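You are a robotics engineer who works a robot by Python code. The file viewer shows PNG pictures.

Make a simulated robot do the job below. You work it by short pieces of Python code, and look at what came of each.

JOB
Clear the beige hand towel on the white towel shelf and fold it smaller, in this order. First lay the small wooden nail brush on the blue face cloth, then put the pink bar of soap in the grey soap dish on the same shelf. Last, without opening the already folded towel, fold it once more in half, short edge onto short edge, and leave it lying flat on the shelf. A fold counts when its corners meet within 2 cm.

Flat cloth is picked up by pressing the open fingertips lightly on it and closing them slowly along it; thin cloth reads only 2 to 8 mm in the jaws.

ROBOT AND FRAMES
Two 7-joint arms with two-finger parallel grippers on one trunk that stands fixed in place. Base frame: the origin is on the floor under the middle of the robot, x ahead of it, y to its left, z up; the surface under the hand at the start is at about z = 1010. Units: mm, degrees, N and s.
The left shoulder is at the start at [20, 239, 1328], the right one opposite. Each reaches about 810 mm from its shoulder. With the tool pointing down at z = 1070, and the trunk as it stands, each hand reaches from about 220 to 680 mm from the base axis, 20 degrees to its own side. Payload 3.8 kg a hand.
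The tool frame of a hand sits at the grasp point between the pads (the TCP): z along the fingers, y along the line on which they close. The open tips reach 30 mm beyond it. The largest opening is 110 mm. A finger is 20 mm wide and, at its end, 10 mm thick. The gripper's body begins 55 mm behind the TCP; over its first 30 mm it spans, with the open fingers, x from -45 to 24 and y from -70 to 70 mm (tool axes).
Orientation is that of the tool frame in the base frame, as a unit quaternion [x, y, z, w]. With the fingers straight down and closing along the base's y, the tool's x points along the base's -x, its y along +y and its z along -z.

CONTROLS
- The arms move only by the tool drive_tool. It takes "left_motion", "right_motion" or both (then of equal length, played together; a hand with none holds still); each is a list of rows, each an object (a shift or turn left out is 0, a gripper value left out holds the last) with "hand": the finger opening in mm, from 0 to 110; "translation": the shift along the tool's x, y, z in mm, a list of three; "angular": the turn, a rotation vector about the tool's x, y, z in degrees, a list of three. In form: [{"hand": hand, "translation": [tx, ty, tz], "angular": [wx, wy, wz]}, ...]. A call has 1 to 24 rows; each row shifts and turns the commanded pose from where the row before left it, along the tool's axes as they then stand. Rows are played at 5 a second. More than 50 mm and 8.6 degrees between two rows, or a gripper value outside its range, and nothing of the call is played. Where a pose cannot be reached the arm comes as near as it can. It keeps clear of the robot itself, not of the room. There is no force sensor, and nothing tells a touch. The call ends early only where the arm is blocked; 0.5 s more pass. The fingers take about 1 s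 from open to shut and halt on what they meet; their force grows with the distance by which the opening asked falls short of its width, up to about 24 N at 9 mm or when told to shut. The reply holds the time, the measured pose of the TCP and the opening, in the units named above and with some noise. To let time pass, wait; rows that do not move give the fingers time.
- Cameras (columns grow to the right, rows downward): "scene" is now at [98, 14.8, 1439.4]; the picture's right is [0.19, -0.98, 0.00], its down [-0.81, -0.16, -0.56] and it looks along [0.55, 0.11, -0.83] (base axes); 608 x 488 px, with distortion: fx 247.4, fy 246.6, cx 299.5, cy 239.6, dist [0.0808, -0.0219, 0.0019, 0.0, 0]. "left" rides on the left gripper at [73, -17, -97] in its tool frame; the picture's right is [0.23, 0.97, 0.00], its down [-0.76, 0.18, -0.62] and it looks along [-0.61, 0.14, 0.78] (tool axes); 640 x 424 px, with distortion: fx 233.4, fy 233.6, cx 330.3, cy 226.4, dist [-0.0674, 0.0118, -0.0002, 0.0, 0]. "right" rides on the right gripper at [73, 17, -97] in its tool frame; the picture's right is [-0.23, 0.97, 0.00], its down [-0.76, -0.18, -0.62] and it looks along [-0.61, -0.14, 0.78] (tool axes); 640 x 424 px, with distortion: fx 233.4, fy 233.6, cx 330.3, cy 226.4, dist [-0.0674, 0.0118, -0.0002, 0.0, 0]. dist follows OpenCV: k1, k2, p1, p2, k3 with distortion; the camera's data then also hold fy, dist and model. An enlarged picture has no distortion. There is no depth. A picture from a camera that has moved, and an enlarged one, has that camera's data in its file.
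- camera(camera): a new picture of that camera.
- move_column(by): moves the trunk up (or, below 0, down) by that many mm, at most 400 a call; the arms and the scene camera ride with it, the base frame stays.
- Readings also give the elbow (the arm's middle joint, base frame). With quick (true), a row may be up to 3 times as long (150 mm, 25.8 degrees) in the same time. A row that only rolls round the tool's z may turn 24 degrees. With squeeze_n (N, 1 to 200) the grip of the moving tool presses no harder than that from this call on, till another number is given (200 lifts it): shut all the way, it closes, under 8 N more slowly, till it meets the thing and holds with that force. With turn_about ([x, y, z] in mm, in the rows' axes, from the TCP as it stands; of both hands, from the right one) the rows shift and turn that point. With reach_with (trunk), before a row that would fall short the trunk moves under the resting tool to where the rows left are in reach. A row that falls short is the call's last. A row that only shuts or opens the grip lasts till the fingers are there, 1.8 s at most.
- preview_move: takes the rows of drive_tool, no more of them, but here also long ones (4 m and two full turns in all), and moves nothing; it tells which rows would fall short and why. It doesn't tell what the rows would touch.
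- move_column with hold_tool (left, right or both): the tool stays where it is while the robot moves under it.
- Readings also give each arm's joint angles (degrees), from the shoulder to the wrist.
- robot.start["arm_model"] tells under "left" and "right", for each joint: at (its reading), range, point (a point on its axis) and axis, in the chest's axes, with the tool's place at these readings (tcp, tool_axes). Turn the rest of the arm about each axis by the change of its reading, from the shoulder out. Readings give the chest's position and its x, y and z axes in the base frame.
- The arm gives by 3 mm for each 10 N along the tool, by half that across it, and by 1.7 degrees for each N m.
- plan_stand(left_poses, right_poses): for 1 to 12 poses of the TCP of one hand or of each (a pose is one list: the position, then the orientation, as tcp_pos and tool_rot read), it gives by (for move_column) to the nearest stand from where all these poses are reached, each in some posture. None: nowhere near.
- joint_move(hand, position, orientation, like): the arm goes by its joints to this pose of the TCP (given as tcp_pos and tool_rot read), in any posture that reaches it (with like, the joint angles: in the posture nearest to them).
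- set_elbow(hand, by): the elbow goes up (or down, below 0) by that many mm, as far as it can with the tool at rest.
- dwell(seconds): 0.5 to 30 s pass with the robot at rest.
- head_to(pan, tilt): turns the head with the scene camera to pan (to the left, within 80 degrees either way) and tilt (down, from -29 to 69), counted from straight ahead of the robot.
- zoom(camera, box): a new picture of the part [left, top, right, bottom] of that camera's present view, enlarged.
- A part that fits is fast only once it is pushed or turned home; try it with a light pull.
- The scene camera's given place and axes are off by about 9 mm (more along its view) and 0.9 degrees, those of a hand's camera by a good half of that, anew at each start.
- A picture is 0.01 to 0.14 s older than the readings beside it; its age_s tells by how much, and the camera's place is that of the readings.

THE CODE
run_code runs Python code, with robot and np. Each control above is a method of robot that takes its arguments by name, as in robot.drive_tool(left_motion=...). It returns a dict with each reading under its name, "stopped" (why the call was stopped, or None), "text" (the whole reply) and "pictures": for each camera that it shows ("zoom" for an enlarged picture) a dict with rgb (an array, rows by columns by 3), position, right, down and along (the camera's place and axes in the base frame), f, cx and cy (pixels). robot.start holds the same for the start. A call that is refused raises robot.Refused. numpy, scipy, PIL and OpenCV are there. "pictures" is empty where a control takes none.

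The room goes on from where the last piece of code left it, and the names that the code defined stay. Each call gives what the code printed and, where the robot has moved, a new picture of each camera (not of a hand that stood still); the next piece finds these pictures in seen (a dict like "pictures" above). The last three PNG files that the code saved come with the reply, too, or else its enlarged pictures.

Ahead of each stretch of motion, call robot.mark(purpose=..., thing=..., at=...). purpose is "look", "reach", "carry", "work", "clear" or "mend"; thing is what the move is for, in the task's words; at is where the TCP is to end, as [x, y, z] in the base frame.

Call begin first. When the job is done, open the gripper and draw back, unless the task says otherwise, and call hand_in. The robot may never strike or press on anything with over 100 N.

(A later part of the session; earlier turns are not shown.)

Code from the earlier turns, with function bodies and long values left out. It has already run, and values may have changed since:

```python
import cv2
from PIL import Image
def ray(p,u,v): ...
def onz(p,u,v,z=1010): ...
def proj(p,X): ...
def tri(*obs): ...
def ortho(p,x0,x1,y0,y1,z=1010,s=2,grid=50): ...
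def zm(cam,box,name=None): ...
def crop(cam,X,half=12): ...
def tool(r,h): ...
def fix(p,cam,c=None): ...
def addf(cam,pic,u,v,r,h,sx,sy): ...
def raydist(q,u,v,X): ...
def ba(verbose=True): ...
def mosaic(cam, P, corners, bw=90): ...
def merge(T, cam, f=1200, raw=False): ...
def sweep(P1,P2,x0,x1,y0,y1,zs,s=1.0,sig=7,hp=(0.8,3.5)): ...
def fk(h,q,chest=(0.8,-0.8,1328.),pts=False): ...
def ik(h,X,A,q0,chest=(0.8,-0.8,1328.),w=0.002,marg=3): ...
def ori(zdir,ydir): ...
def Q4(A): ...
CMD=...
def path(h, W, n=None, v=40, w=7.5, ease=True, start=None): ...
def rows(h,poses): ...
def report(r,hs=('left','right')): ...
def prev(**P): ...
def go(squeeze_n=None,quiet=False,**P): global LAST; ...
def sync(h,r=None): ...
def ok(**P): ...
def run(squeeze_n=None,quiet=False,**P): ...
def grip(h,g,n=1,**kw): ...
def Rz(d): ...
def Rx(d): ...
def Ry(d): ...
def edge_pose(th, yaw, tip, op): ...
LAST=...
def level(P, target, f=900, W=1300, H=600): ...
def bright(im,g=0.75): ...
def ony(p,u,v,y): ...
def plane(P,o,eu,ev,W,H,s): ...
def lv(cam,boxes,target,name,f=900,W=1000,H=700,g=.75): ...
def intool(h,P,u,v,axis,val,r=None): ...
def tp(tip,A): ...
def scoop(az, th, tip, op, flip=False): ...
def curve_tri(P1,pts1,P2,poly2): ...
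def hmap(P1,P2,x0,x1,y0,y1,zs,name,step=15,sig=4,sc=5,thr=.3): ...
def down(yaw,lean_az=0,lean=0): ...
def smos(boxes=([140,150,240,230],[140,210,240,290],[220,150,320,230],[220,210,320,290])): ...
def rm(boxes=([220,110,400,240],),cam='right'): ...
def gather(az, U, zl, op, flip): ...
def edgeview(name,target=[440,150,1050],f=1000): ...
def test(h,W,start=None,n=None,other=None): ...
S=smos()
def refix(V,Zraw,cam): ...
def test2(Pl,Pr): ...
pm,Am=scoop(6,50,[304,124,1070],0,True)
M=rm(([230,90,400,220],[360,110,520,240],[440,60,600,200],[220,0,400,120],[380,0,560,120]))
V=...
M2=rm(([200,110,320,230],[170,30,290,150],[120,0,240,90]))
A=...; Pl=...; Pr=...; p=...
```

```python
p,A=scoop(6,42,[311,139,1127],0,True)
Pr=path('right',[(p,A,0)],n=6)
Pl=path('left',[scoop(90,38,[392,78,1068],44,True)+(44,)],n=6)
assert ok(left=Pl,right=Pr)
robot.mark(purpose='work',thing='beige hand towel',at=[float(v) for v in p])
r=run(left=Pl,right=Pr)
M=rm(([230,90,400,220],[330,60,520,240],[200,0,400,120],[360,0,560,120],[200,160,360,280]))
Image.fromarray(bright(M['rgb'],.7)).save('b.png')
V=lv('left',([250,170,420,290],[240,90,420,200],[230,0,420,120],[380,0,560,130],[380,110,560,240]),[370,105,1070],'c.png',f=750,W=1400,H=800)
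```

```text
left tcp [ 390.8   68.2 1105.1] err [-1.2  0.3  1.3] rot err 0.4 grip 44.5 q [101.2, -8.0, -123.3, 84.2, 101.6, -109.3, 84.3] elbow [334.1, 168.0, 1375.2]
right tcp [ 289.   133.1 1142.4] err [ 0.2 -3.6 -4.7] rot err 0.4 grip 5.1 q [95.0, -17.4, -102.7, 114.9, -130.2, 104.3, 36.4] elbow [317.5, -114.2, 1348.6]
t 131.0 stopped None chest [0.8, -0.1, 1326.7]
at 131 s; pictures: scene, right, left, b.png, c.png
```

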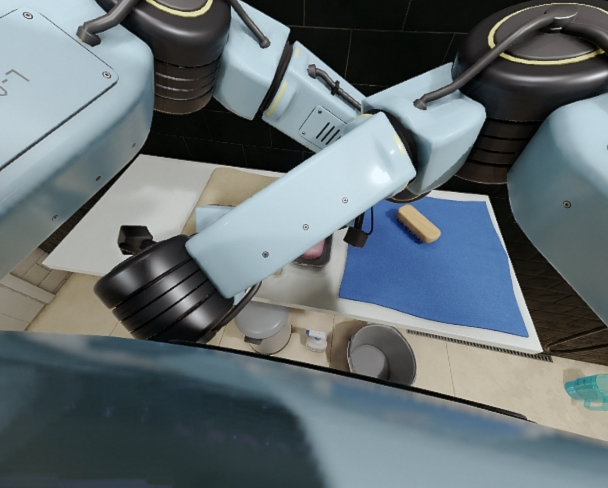

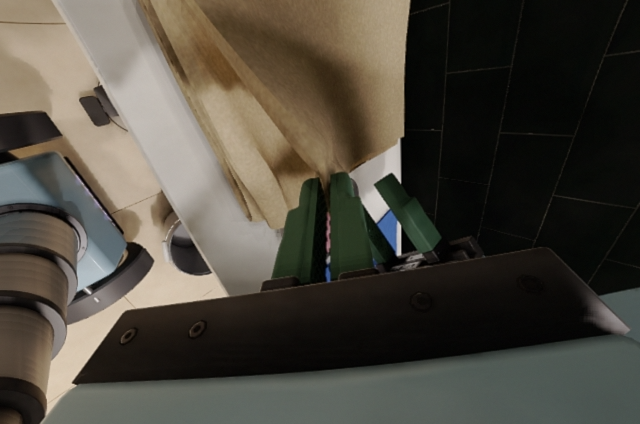

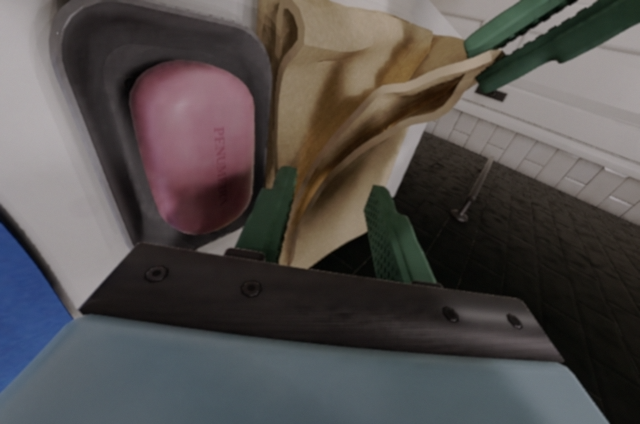

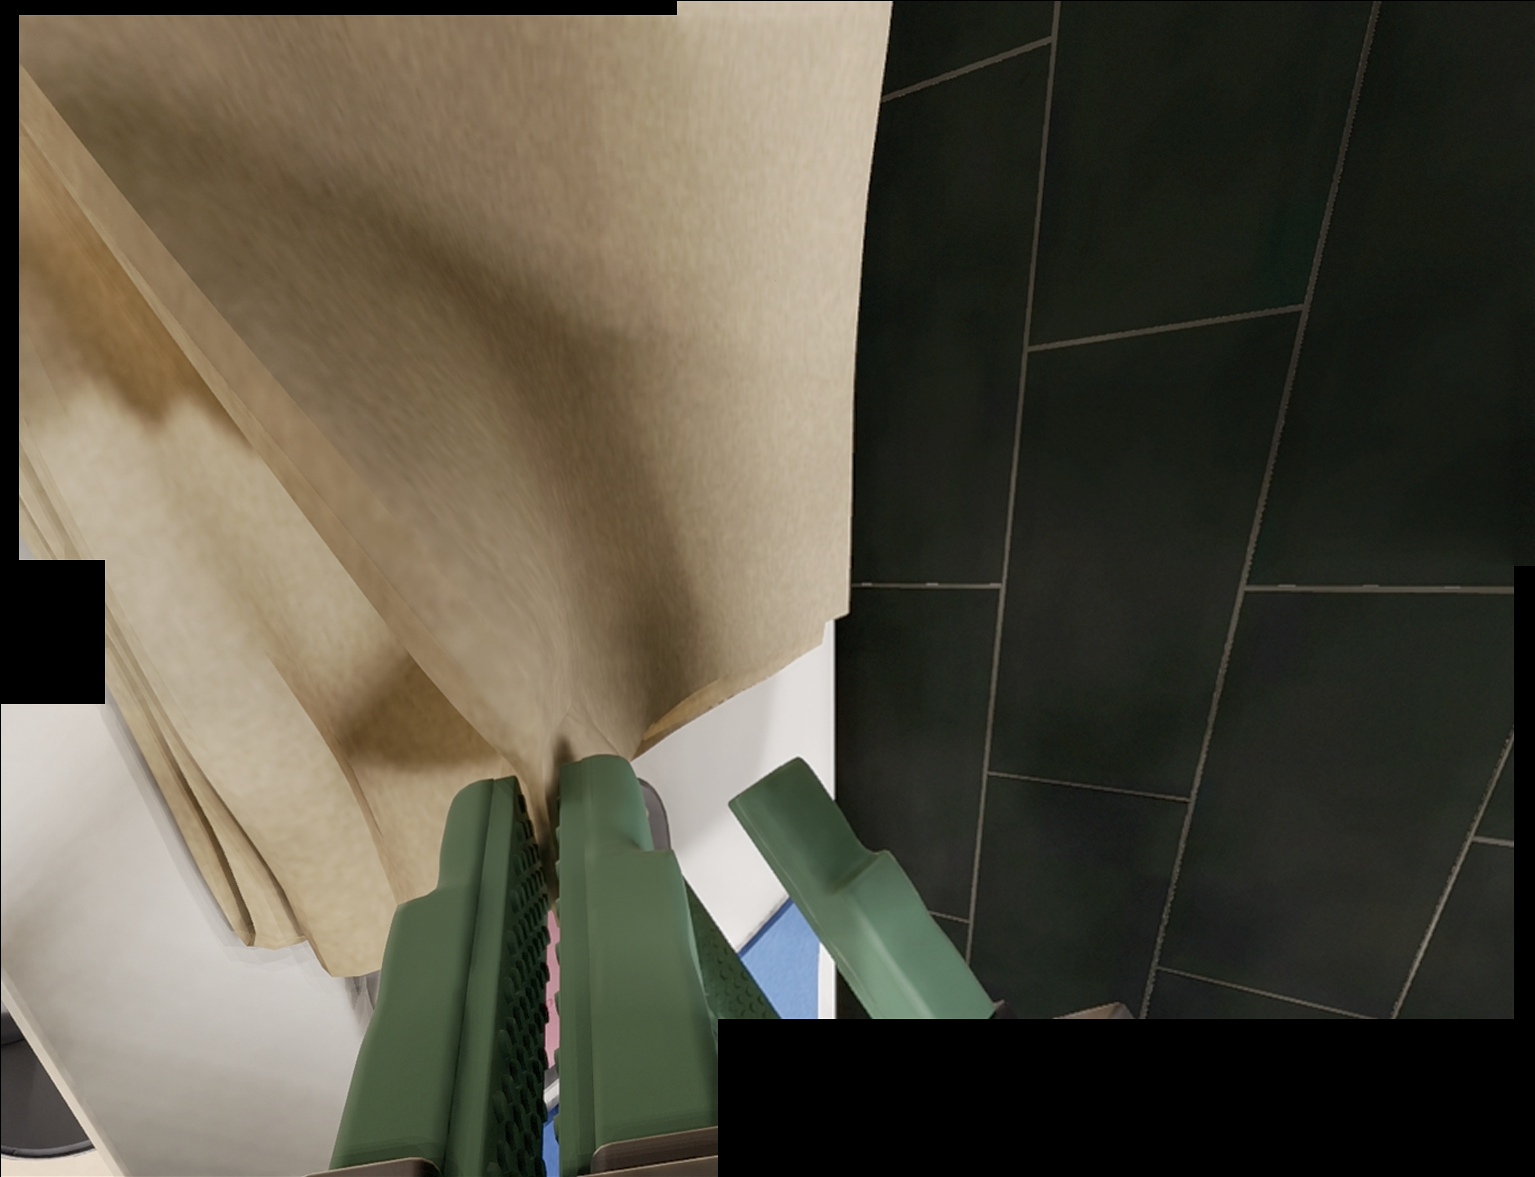

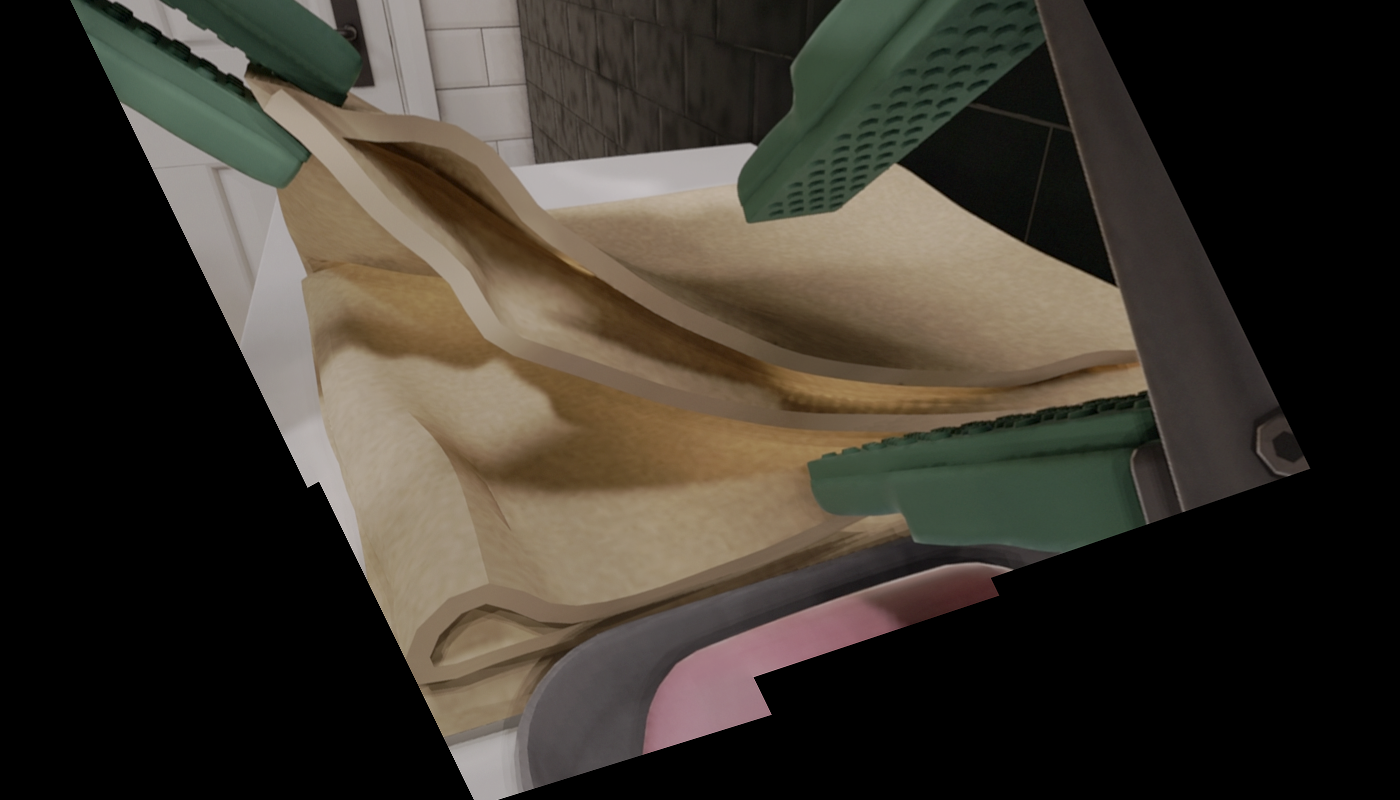

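```python
L3=[(275,105),(340,180),(430,265),(485,335),(520,355),(600,385),(700,413),(800,428),(900,430)]
L4=[(400,115),(470,135),(540,205),(620,265),(700,312),(800,353),(900,370),(1000,373)]
for y in (108,116,124):
    print('L3 underside',y,[ony(V,u,v,y).round(0)[[0,2]].tolist() for u,v in L3])
for y in (116,126):
    print('L4 top',y,[ony(V,u,v,y).round(0)[[0,2]].tolist() for u,v in L4])
print('L2 edge',[onz(V,u,v,1040).round(0)[:2].tolist() for u,v in [(580,605),(700,573),(820,523)]])
print('corner inner',tri((V,408,660),(M,335,976)),'lower',tri((V,445,735),(M,252,945)))
print('L4far',onz(M,848,612,1057),'L3far',onz(M,823,642,1048))
print('right cam: L4 edge',[onz(M,u,v,z).round(0).tolist() for (u,v),z in (((700,688),1052),((650,728),1058))],'L3 edge',[onz(M,u,v,z).round(0).tolist() for (u,v),z in (((720,700),1046),((660,738),1047))])
```

```text
L3 underside 108 [[308.0, 1130.0], [314.0, 1119.0], [324.0, 1105.0], [331.0, 1091.0], [336.0, 1086.0], [350.0, 1076.0], [371.0, 1065.0], [396.0, 1055.0], [424.0, 1047.0]]
L3 underside 116 [[307.0, 1129.0], [313.0, 1117.0], [324.0, 1102.0], [331.0, 1087.0], [337.0, 1082.0], [352.0, 1072.0], [375.0, 1059.0], [401.0, 1049.0], [431.0, 1041.0]]
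L3 underside 124 [[306.0, 1128.0], [313.0, 1115.0], [324.0, 1099.0], [332.0, 1083.0], [338.0, 1077.0], [354.0, 1067.0], [378.0, 1054.0], [406.0, 1043.0], [438.0, 1034.0]]
L4 top 116 [[324.0, 1126.0], [334.0, 1123.0], [344.0, 1110.0], [358.0, 1097.0], [375.0, 1084.0], [399.0, 1070.0], [428.0, 1059.0], [461.0, 1051.0]]
L4 top 126 [[324.0, 1125.0], [335.0, 1121.0], [346.0, 1107.0], [361.0, 1093.0], [379.0, 1079.0], [405.0, 1064.0], [436.0, 1052.0], [472.0, 1044.0]]
L2 edge [[338.0, 89.0], [363.0, 88.0], [393.0, 92.0]]
corner inner (array([ 307.1,   84.1, 1044. ]), [0.1, 0.1]) lower (array([ 305.6,   87.6, 1015.4]), [3.7, 3.7])
L4far [ 526.4  107.1 1057. ] L3far [ 525.3   96.7 1048. ]
right cam: L4 edge [[446.0, 107.0, 1052.0], [414.0, 107.0, 1058.0]] L3 edge [[464.0, 97.0, 1046.0], [431.0, 96.0, 1047.0]]
at 131 s; pictures: none, as the robot has not moved
```

```python
W=[scoop(90,38,t,g,True)+(g,) for t,g in (([372,98,1057],54),([369,123,1052],54))]
Pl=path('left',W,n=7)
print([ (p[0]+30*p[1][:,2]-p[1][:,1]*p[2]/2).round(0).tolist() for p in Pl],[round(p[2]) for p in Pl])
for q in Pl: q[2]=54.
assert ok(left=Pl)
robot.mark(purpose='reach',thing='beige hand towel',at=[float(v) for v in Pl[-1][0]])
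r=run(left=Pl)
V=lv('left',([250,170,420,290],[240,90,420,200],[230,0,420,120],[380,0,560,130],[380,110,560,240]),[360,115,1070],'c.png',f=650,W=1400,H=800)
```

```text
[[388.0, 80.0, 1066.0], [381.0, 86.0, 1063.0], [375.0, 92.0, 1060.0], [372.0, 100.0, 1057.0], [370.0, 109.0, 1055.0], [369.0, 118.0, 1053.0], [369.0, 123.0, 1052.0]] [45, 48, 52, 54, 54, 54, 54]
left tcp [ 366.   115.6 1093. ] err [-3.  -0.4  1.3] rot err 0.4 grip 54.5 q [104.8, -2.2, -127.9, 97.3, 102.6, -103.1, 89.7] elbow [336.1, 202.4, 1391.6]
t 132.7 stopped None chest [1.0, 1.4, 1327.8]
at 133 s; pictures: scene, left, c.png
```

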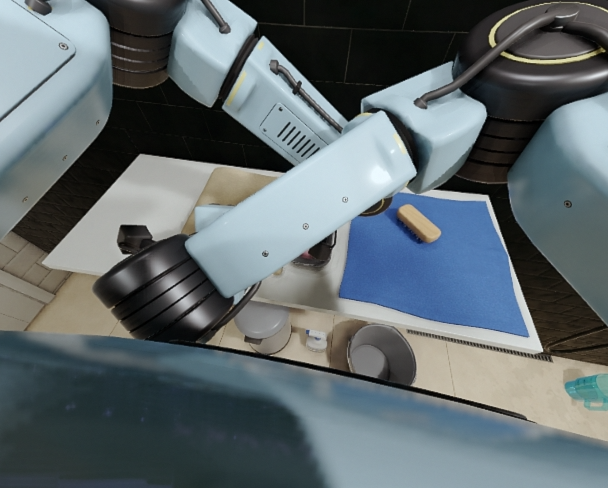

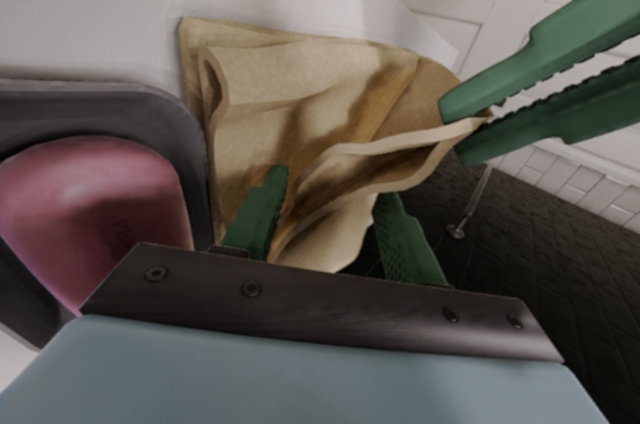

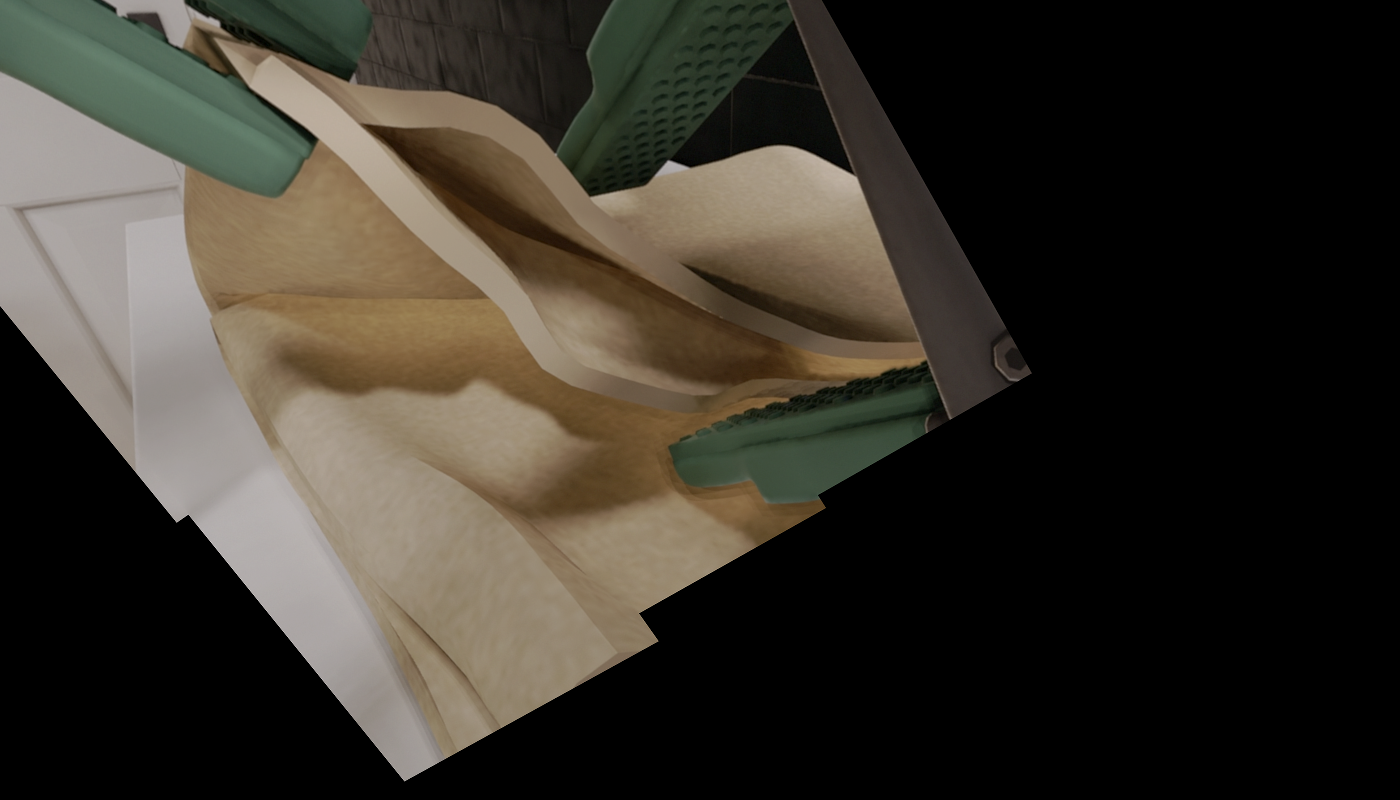

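```python
W=[scoop(90,38,t,g,True)+(g,) for t,g in (([390,127,1053],54),([435,127,1056],54))]
Pl=path('left',W,n=6)
assert ok(left=Pl)
robot.mark(purpose='reach',thing='beige hand towel',at=[float(v) for v in Pl[-1][0]])
r=run(left=Pl)
V=lv('left',([250,170,420,290],[240,90,420,200],[230,0,420,120],[380,0,560,130],[380,110,560,240]),[425,115,1065],'c.png',f=750,W=1400,H=800)
M=rm(([300,70,460,200],[300,0,480,100]))
Image.fromarray(bright(M['rgb'],.7)).save('b.png')
```

```text
left tcp [ 433.6  121.1 1097.6] err [-1.4  1.1  1.9] rot err 0.2 grip 54.5 q [103.0, -3.4, -130.0, 82.2, 99.0, -103.6, 76.2] elbow [337.8, 196.9, 1383.4]
t 134.4 stopped None chest [0.4, 0.4, 1329.9]
at 134 s; pictures: scene, left, c.png, b.png
```

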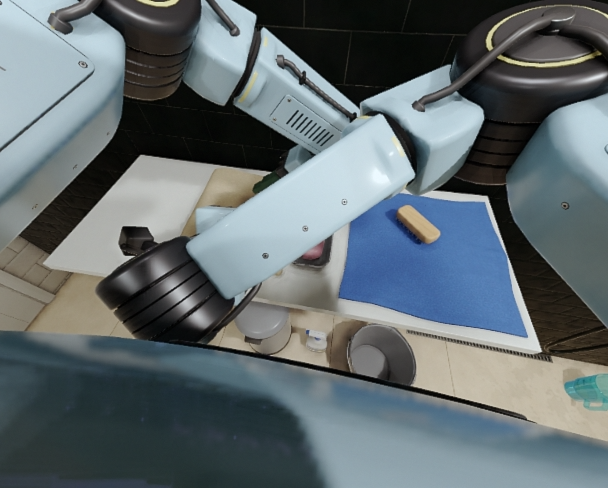

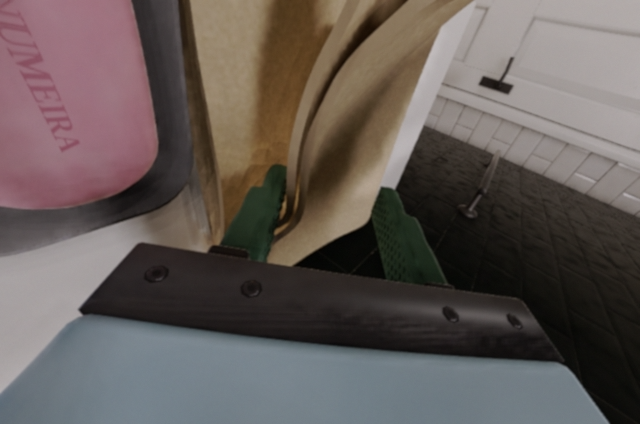

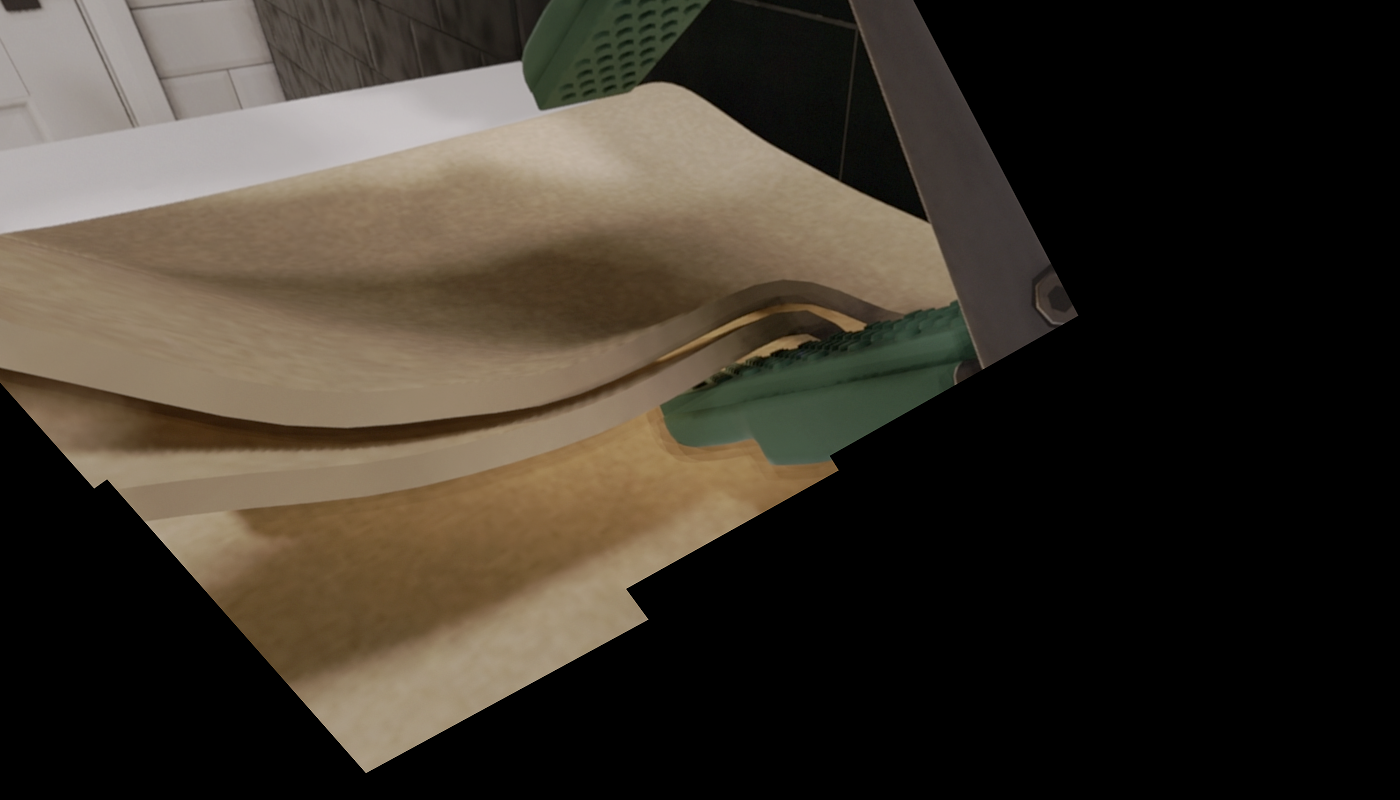

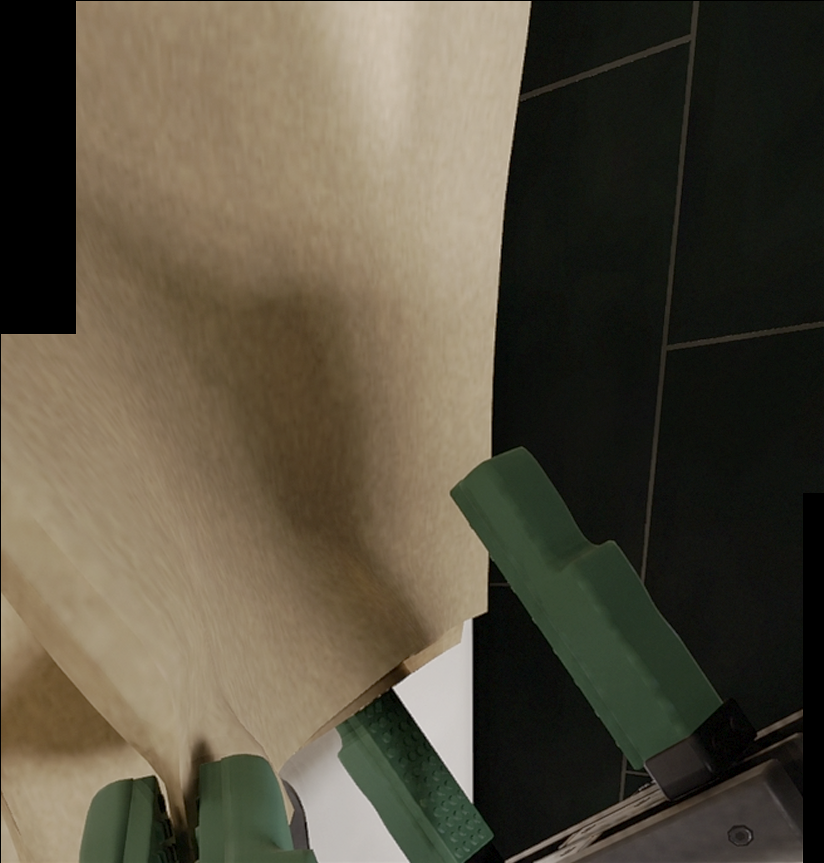

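```python
p,R=tool(LAST,'left');A=R.as_matrix();g=LAST['left_grip_width']
tipL=p+30*A[:,2]-g/2*A[:,1];print('lower tip',tipL)
def onplane(P,u,v,off):
    o,r=ray(P,u,v);n=A[:,1];t=((tipL+off*n-o)@n)/(r@n);X=o+t*r;return X.round(1),((X-tipL)@A).round(1)
for off in (0,4,8):
    print(off,'L3 edge',onplane(M,340,727,off),onplane(M,392,690,off))
print('L4 edge',onplane(M,345,712,10),onplane(M,400,665,12))
z=zm('left',[255,150,345,260]);z=fix(z,'left');Vz=level(z,tipL+[5,-10,8],f=1600,W=1100,H=700);Image.fromarray(bright(Vz['rgb'],.75)).save('a.png')
z=fix(zm('right',[345,130,410,195]),'right');Image.fromarray(bright(z['rgb'],.7)).save('b.png')
```

```text
lower tip [ 433.7  128.  1057.7]
0 L3 edge (array([ 416.8,  108. , 1073.3]), array([ 16.8,  -0. , -25.5])) (array([ 443.3,  109. , 1072.5]), array([ -9.7,  -0. , -24.1]))
4 L3 edge (array([ 412.3,  110.1, 1076.8]), array([ 21.3,   4. , -26. ])) (array([ 438.1,  111.1, 1076. ]), array([ -4.5,   4. , -24.6]))
8 L3 edge (array([ 407.7,  112.1, 1080.2]), array([ 25.9,   8. , -26.5])) (array([ 432.9,  113.1, 1079.4]), array([  0.7,   8. , -25.1]))
L4 edge (array([ 410.1,  115.2, 1080.3]), array([ 23.5,  10. , -24.1])) (array([ 436.3,  118.8, 1080.1]), array([ -2.7,  12. , -21. ]))
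at 134 s; pictures: a.png, b.png
```

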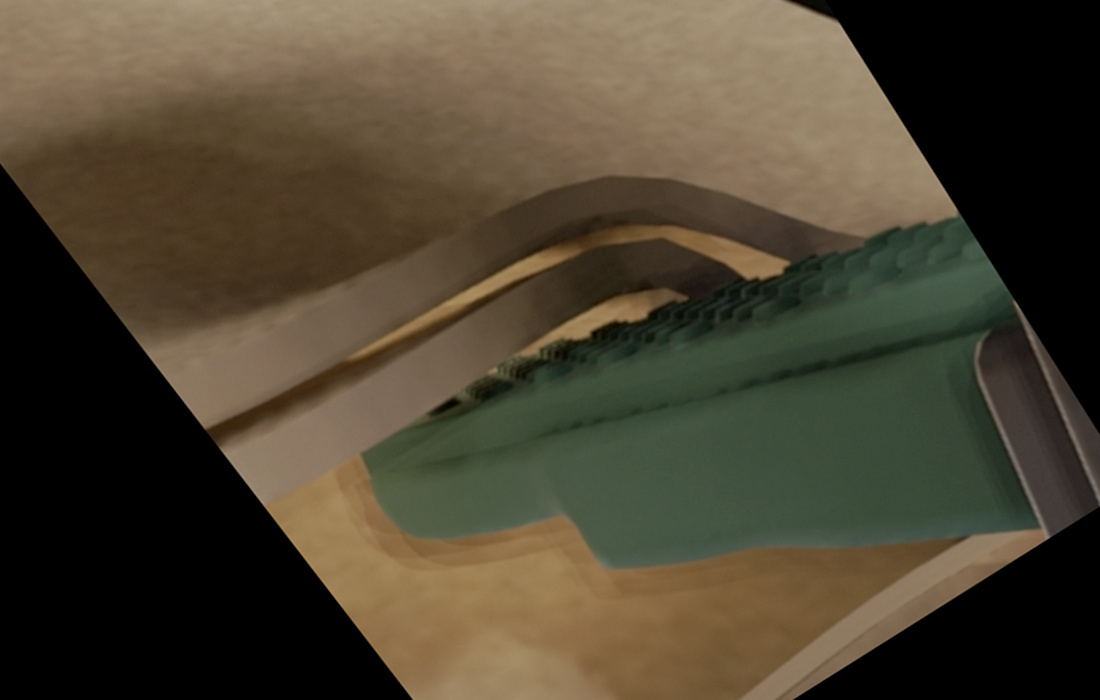

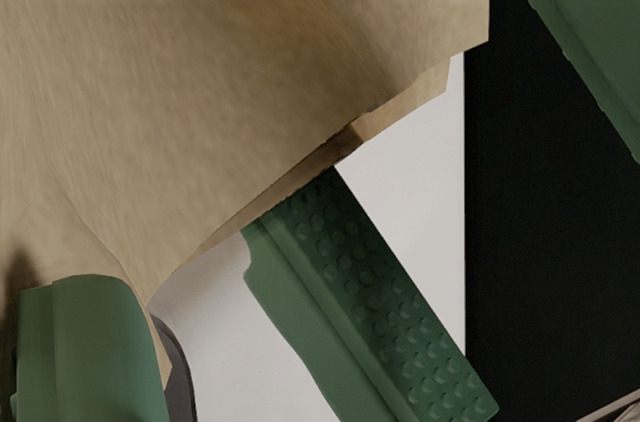

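```python
Pl=[]
for x,y,z,g in ((441,127,1056.5,54),(452,126.5,1057,50),(464,126,1057.5,46),(475,125.5,1058,42),(483,125,1058,38),(487,125,1058,34)):
    p,A=scoop(90,38,[x,y,z],g,True);Pl.append([p,A,float(g)])
assert ok(left=Pl)
robot.mark(purpose='reach',thing='beige hand towel',at=[float(v) for v in Pl[-1][0]])
r=run(left=Pl)
V=lv('left',([240,170,420,290],[240,90,420,200],[230,0,420,120],[380,0,560,130]),[480,115,1060],'c.png',f=900,W=1400,H=800)
M=rm(([340,100,440,190],[340,30,440,120]))
Image.fromarray(bright(cv2.resize(M['rgb'],None,fx=2,fy=2,interpolation=cv2.INTER_CUBIC),.7)).save('b.png')
S=smos()
Image.fromarray(ortho(S,251,600,20,340,z=1050,s=3,grid=50)).save('a.png')
```

```text
left tcp [ 484.4  112.6 1086.9] err [-2.6  0.8 -3. ] rot err 0.3 grip 34.6 q [98.0, -7.5, -131.1, 64.9, 95.7, -104.3, 64.8] elbow [335.1, 175.7, 1356.8]
t 136.1 stopped None chest [0.3, 0.3, 1329.9]
at 136 s; pictures: scene, left, c.png, b.png, a.png
```

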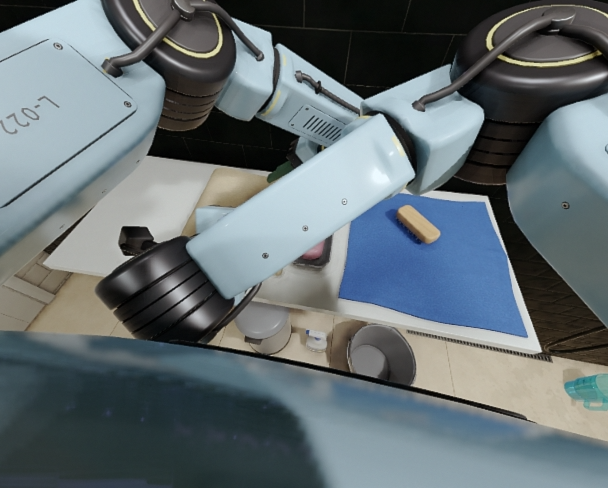

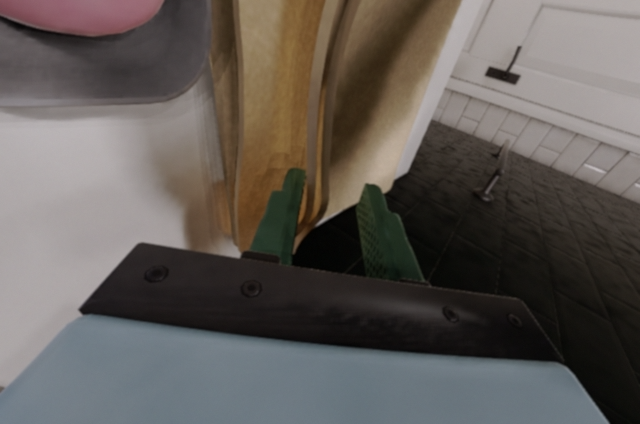

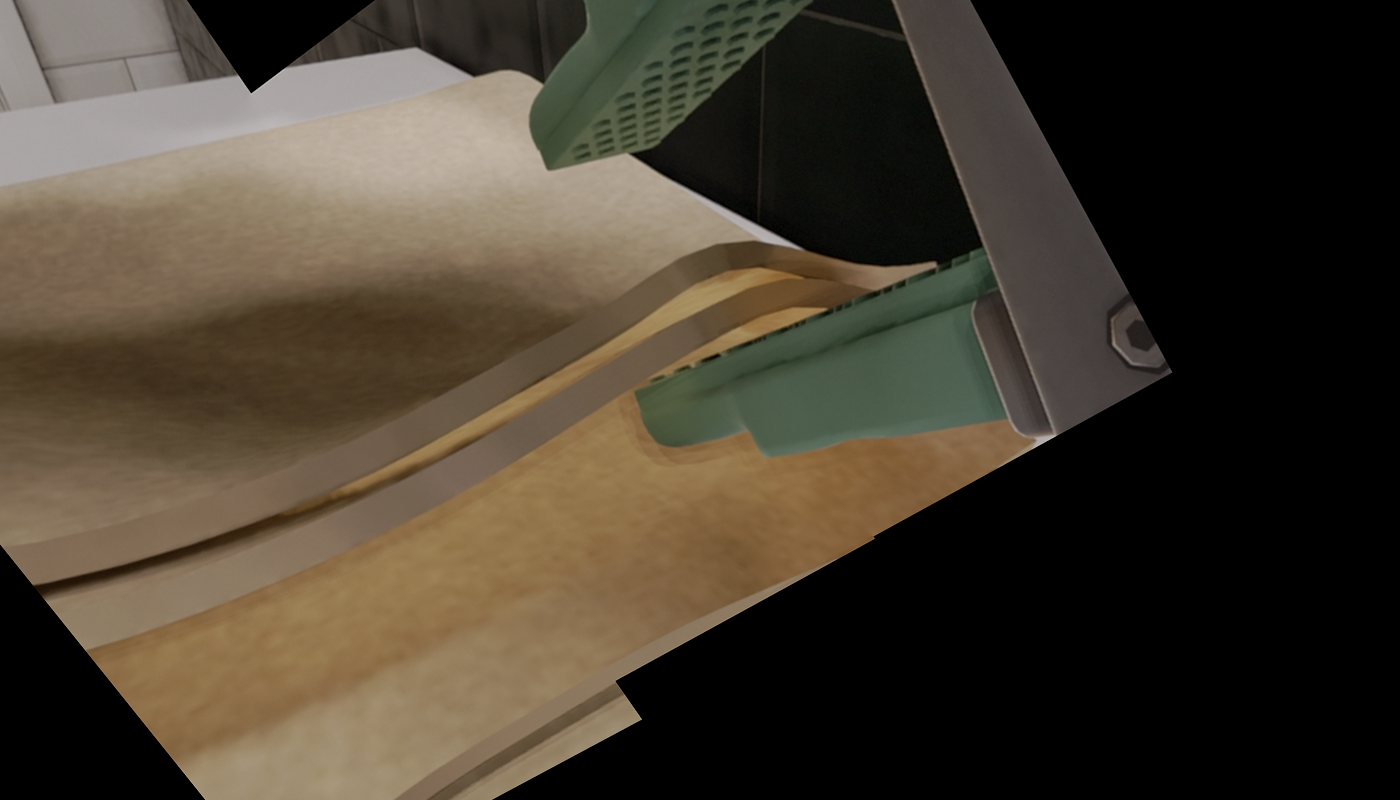

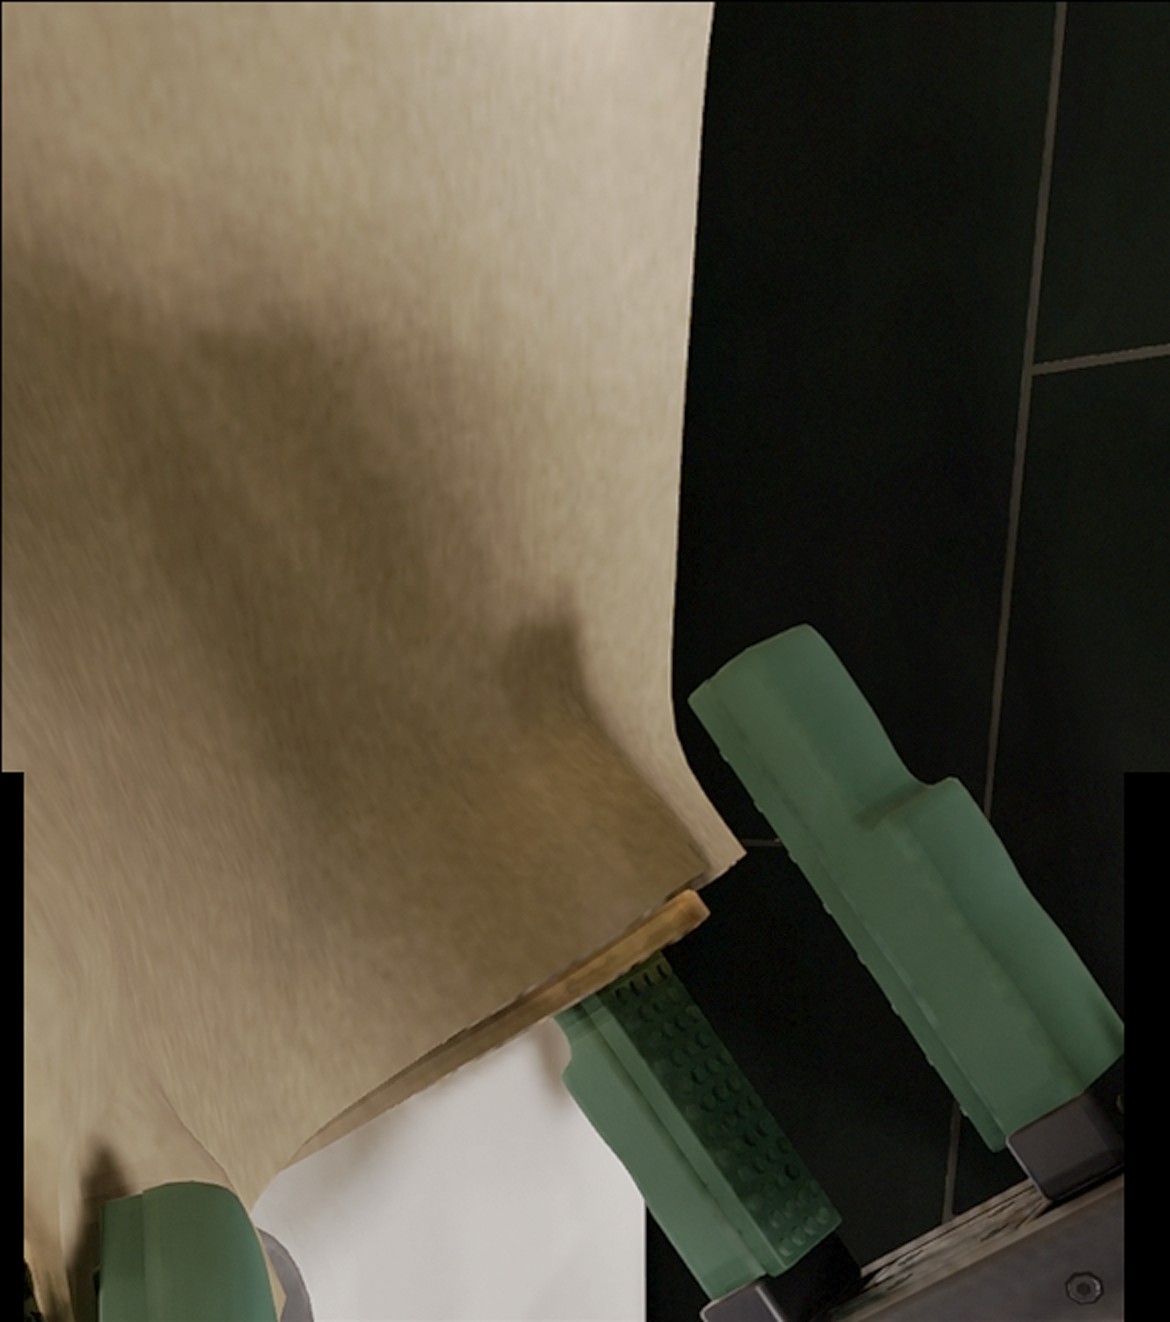

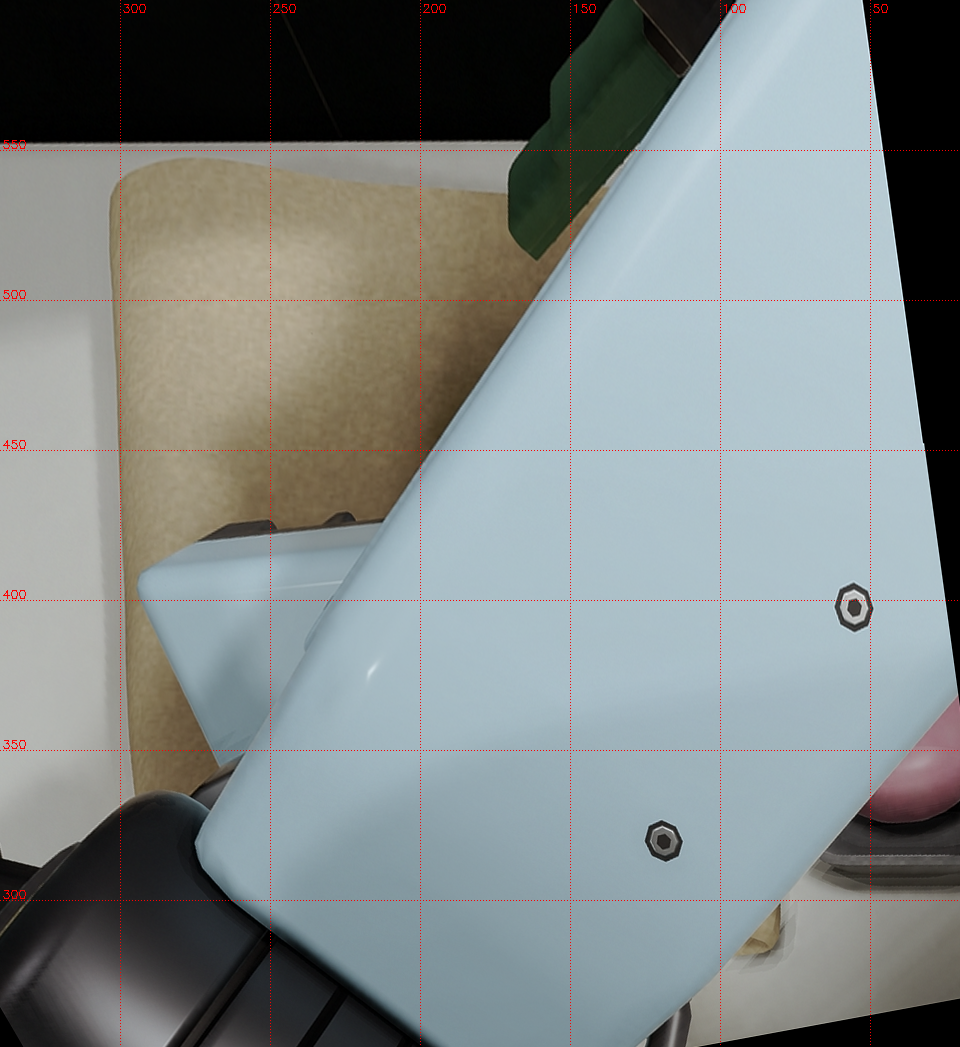

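```python
print('L4 far',tri((M,745/2,852/2),(V,935,262)))
Pl=[]
for g,ge in ((26,29),(17,20),(8,12),(0,6),(0,6)):
    p,A=scoop(90,38,[488,125,1058],ge,True);Pl.append([p,A,float(g)])
assert ok(left=Pl)
robot.mark(purpose='reach',thing='beige hand towel',at=[float(v) for v in Pl[-1][0]])
r=run(left=Pl,squeeze_n=16)
V=lv('left',([240,170,420,290],[240,90,420,200],[230,0,420,120],[380,0,560,130]),[480,115,1060],'c.png',f=900,W=1400,H=800)
M=rm(([340,100,440,190],[340,30,440,120]))
Image.fromarray(bright(cv2.resize(M['rgb'],None,fx=2,fy=2,interpolation=cv2.INTER_CUBIC),.7)).save('b.png')
report(LAST)
```

```text
L4 far (array([ 527.4,  114.1, 1069.1]), [0.1, 0.1])
left tcp [ 486.7  103.6 1078.6] err [-1.3  0.4 -0.2] rot err 0.3 grip 5.1 q [96.0, -9.4, -131.2, 61.5, 94.9, -104.3, 63.9] elbow [335.1, 164.5, 1342.2]
t 137.4 stopped None chest [0.4, 0.3, 1329.9]
left tcp [ 486.7  103.6 1078.6] err [-1.3  0.4 -0.2] rot err 0.3 grip 5.1 q [96.0, -9.4, -131.2, 61.5, 94.9, -104.3, 63.9] elbow [335.1, 164.5, 1342.2]
right tcp [ 289.   133.1 1142.6] err [ 0.2 -3.6 -4.5] rot err 0.3 grip 5.1 q [94.8, -17.4, -103.0, 114.8, -130.4, 104.3, 36.5] elbow [318.8, -115.2, 1347.8]
t 137.4 stopped None chest [0.4, 0.3, 1329.9]
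at 137 s; pictures: scene, left, c.png, b.png
```

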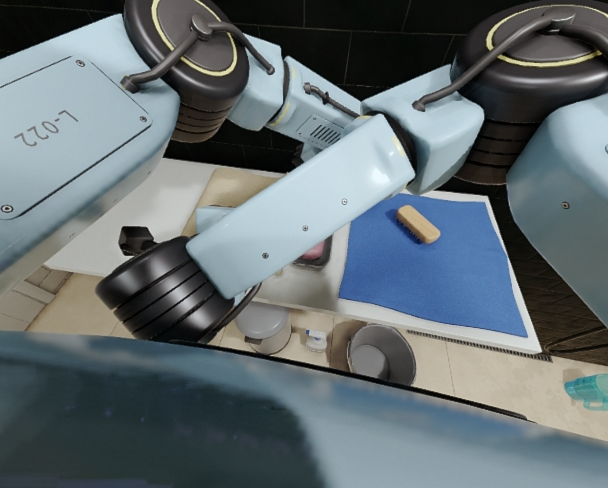

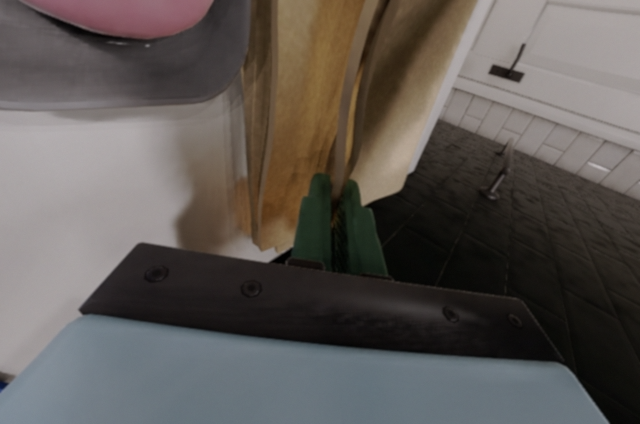

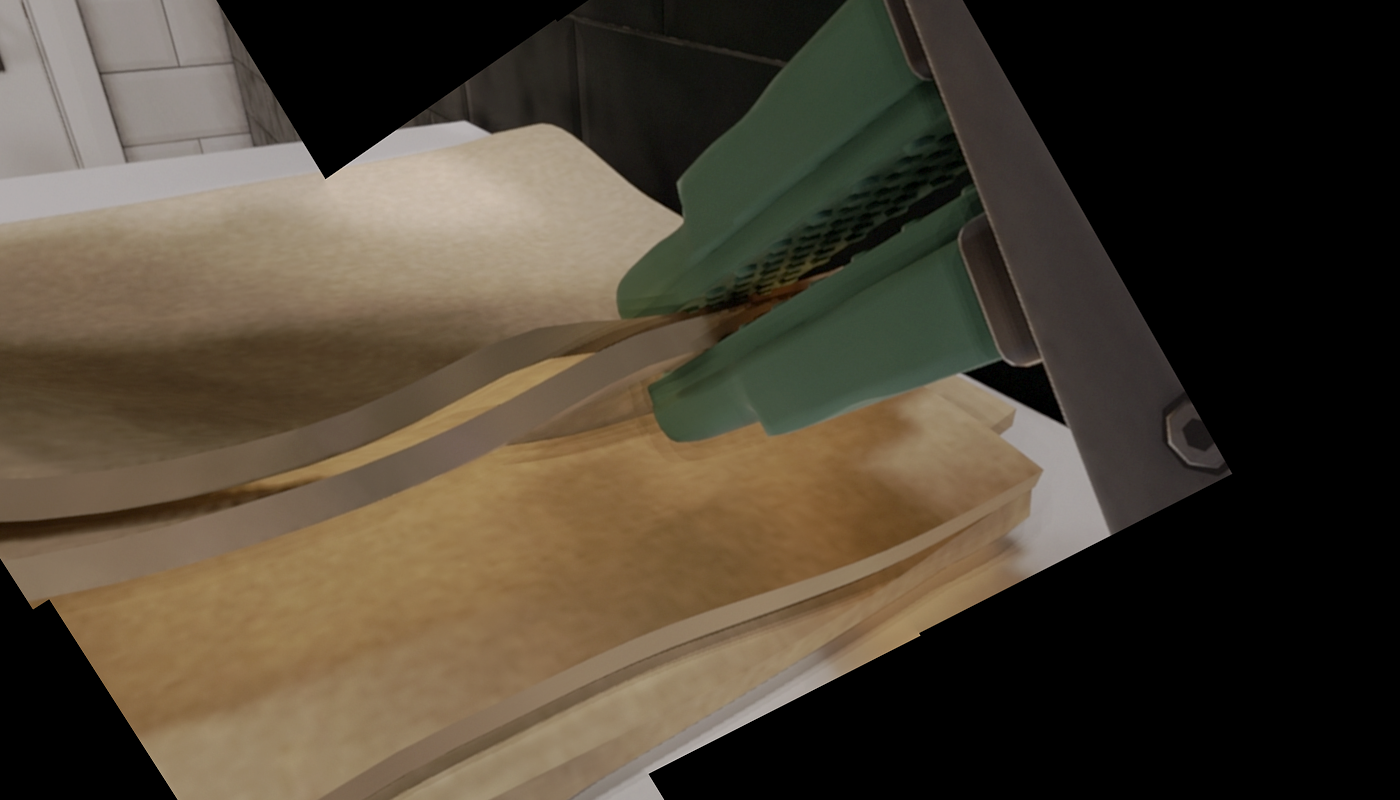

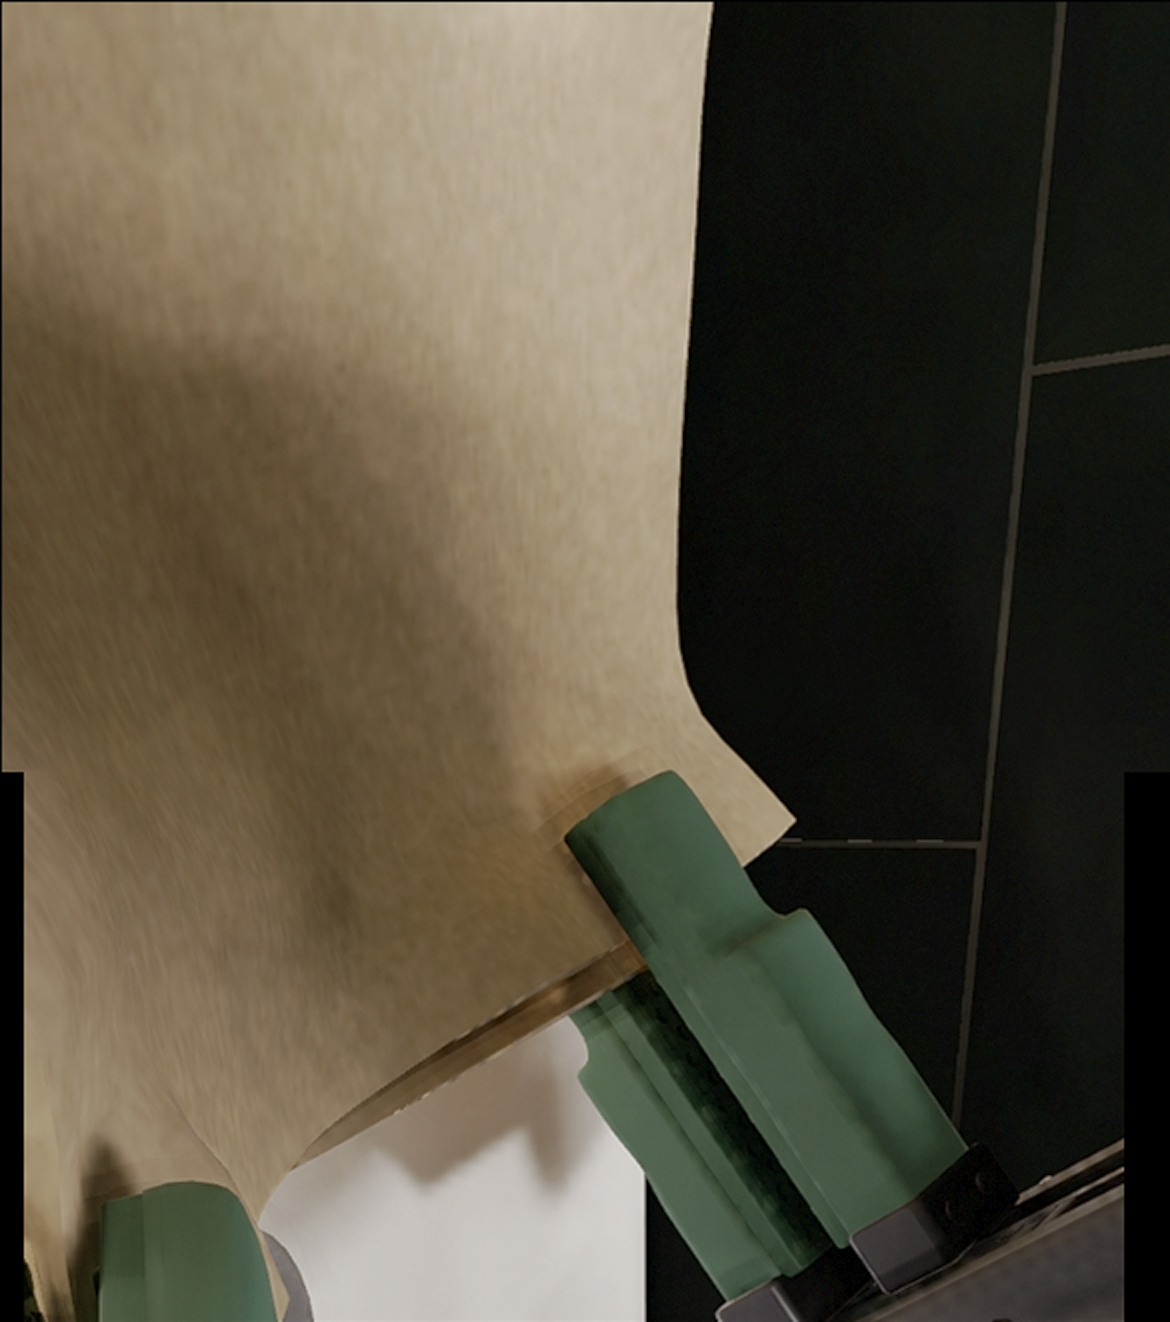

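```python
z=fix(zm('left',[235,205,305,265]),'left');Vz=level(z,[540,100,1030],f=2500,W=1000,H=700)
im=bright(Vz['rgb'],.75).copy()
for X,c in (([546,100,1020],(255,0,0)),([533,92,1044],(0,0,255)),([549,110,1040.7],(0,160,0))):
    u,v=proj(Vz,X)[0];cv2.drawMarker(im,(int(u),int(v)),c,0,14,1)
Image.fromarray(im).save('a.png')
z2=fix(zm('right',[225,170,305,245]),'right');Vn=level(z2,[295,90,1030],f=2500,W=900,H=700)
im=bright(Vn['rgb'],.75).copy()
for X,c in (([292,87,1020],(255,0,0)),([307,84,1044],(0,0,255))):
    u,v=proj(Vn,X)[0];cv2.drawMarker(im,(int(u),int(v)),c,0,14,1)
Image.fromarray(im).save('b.png')
z3=fix(zm('scene',[250,250,310,295]),'scene');Vs=level(z3,[295,90,1030],f=4000,W=900,H=700)
im=bright(Vs['rgb'],.75).copy()
for X,c in (([292,87,1020],(255,0,0)),([307,84,1044],(0,0,255))):
    u,v=proj(Vs,X)[0];cv2.drawMarker(im,(int(u),int(v)),c,0,14,1)
Image.fromarray(im).save('c.png')
p,R=tool(LAST,'left');A=R.as_matrix()
o,rr=ray(M,796/2,821/2)
for off in (0,3,6):
    t=((p+off*A[:,1]-o)@A[:,1])/(rr@A[:,1]);X=o+t*rr;print(off,X,(X-p)@A)
```

```text
0 [ 545.   114.6 1069.7] [-58.3   0.   14.3]
3 [ 539.2  116.1 1072.4] [-52.5   3.   13.8]
6 [ 533.4  117.6 1075.1] [-46.6   6.   13.2]
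at 137 s; pictures: a.png, b.png, c.png
```

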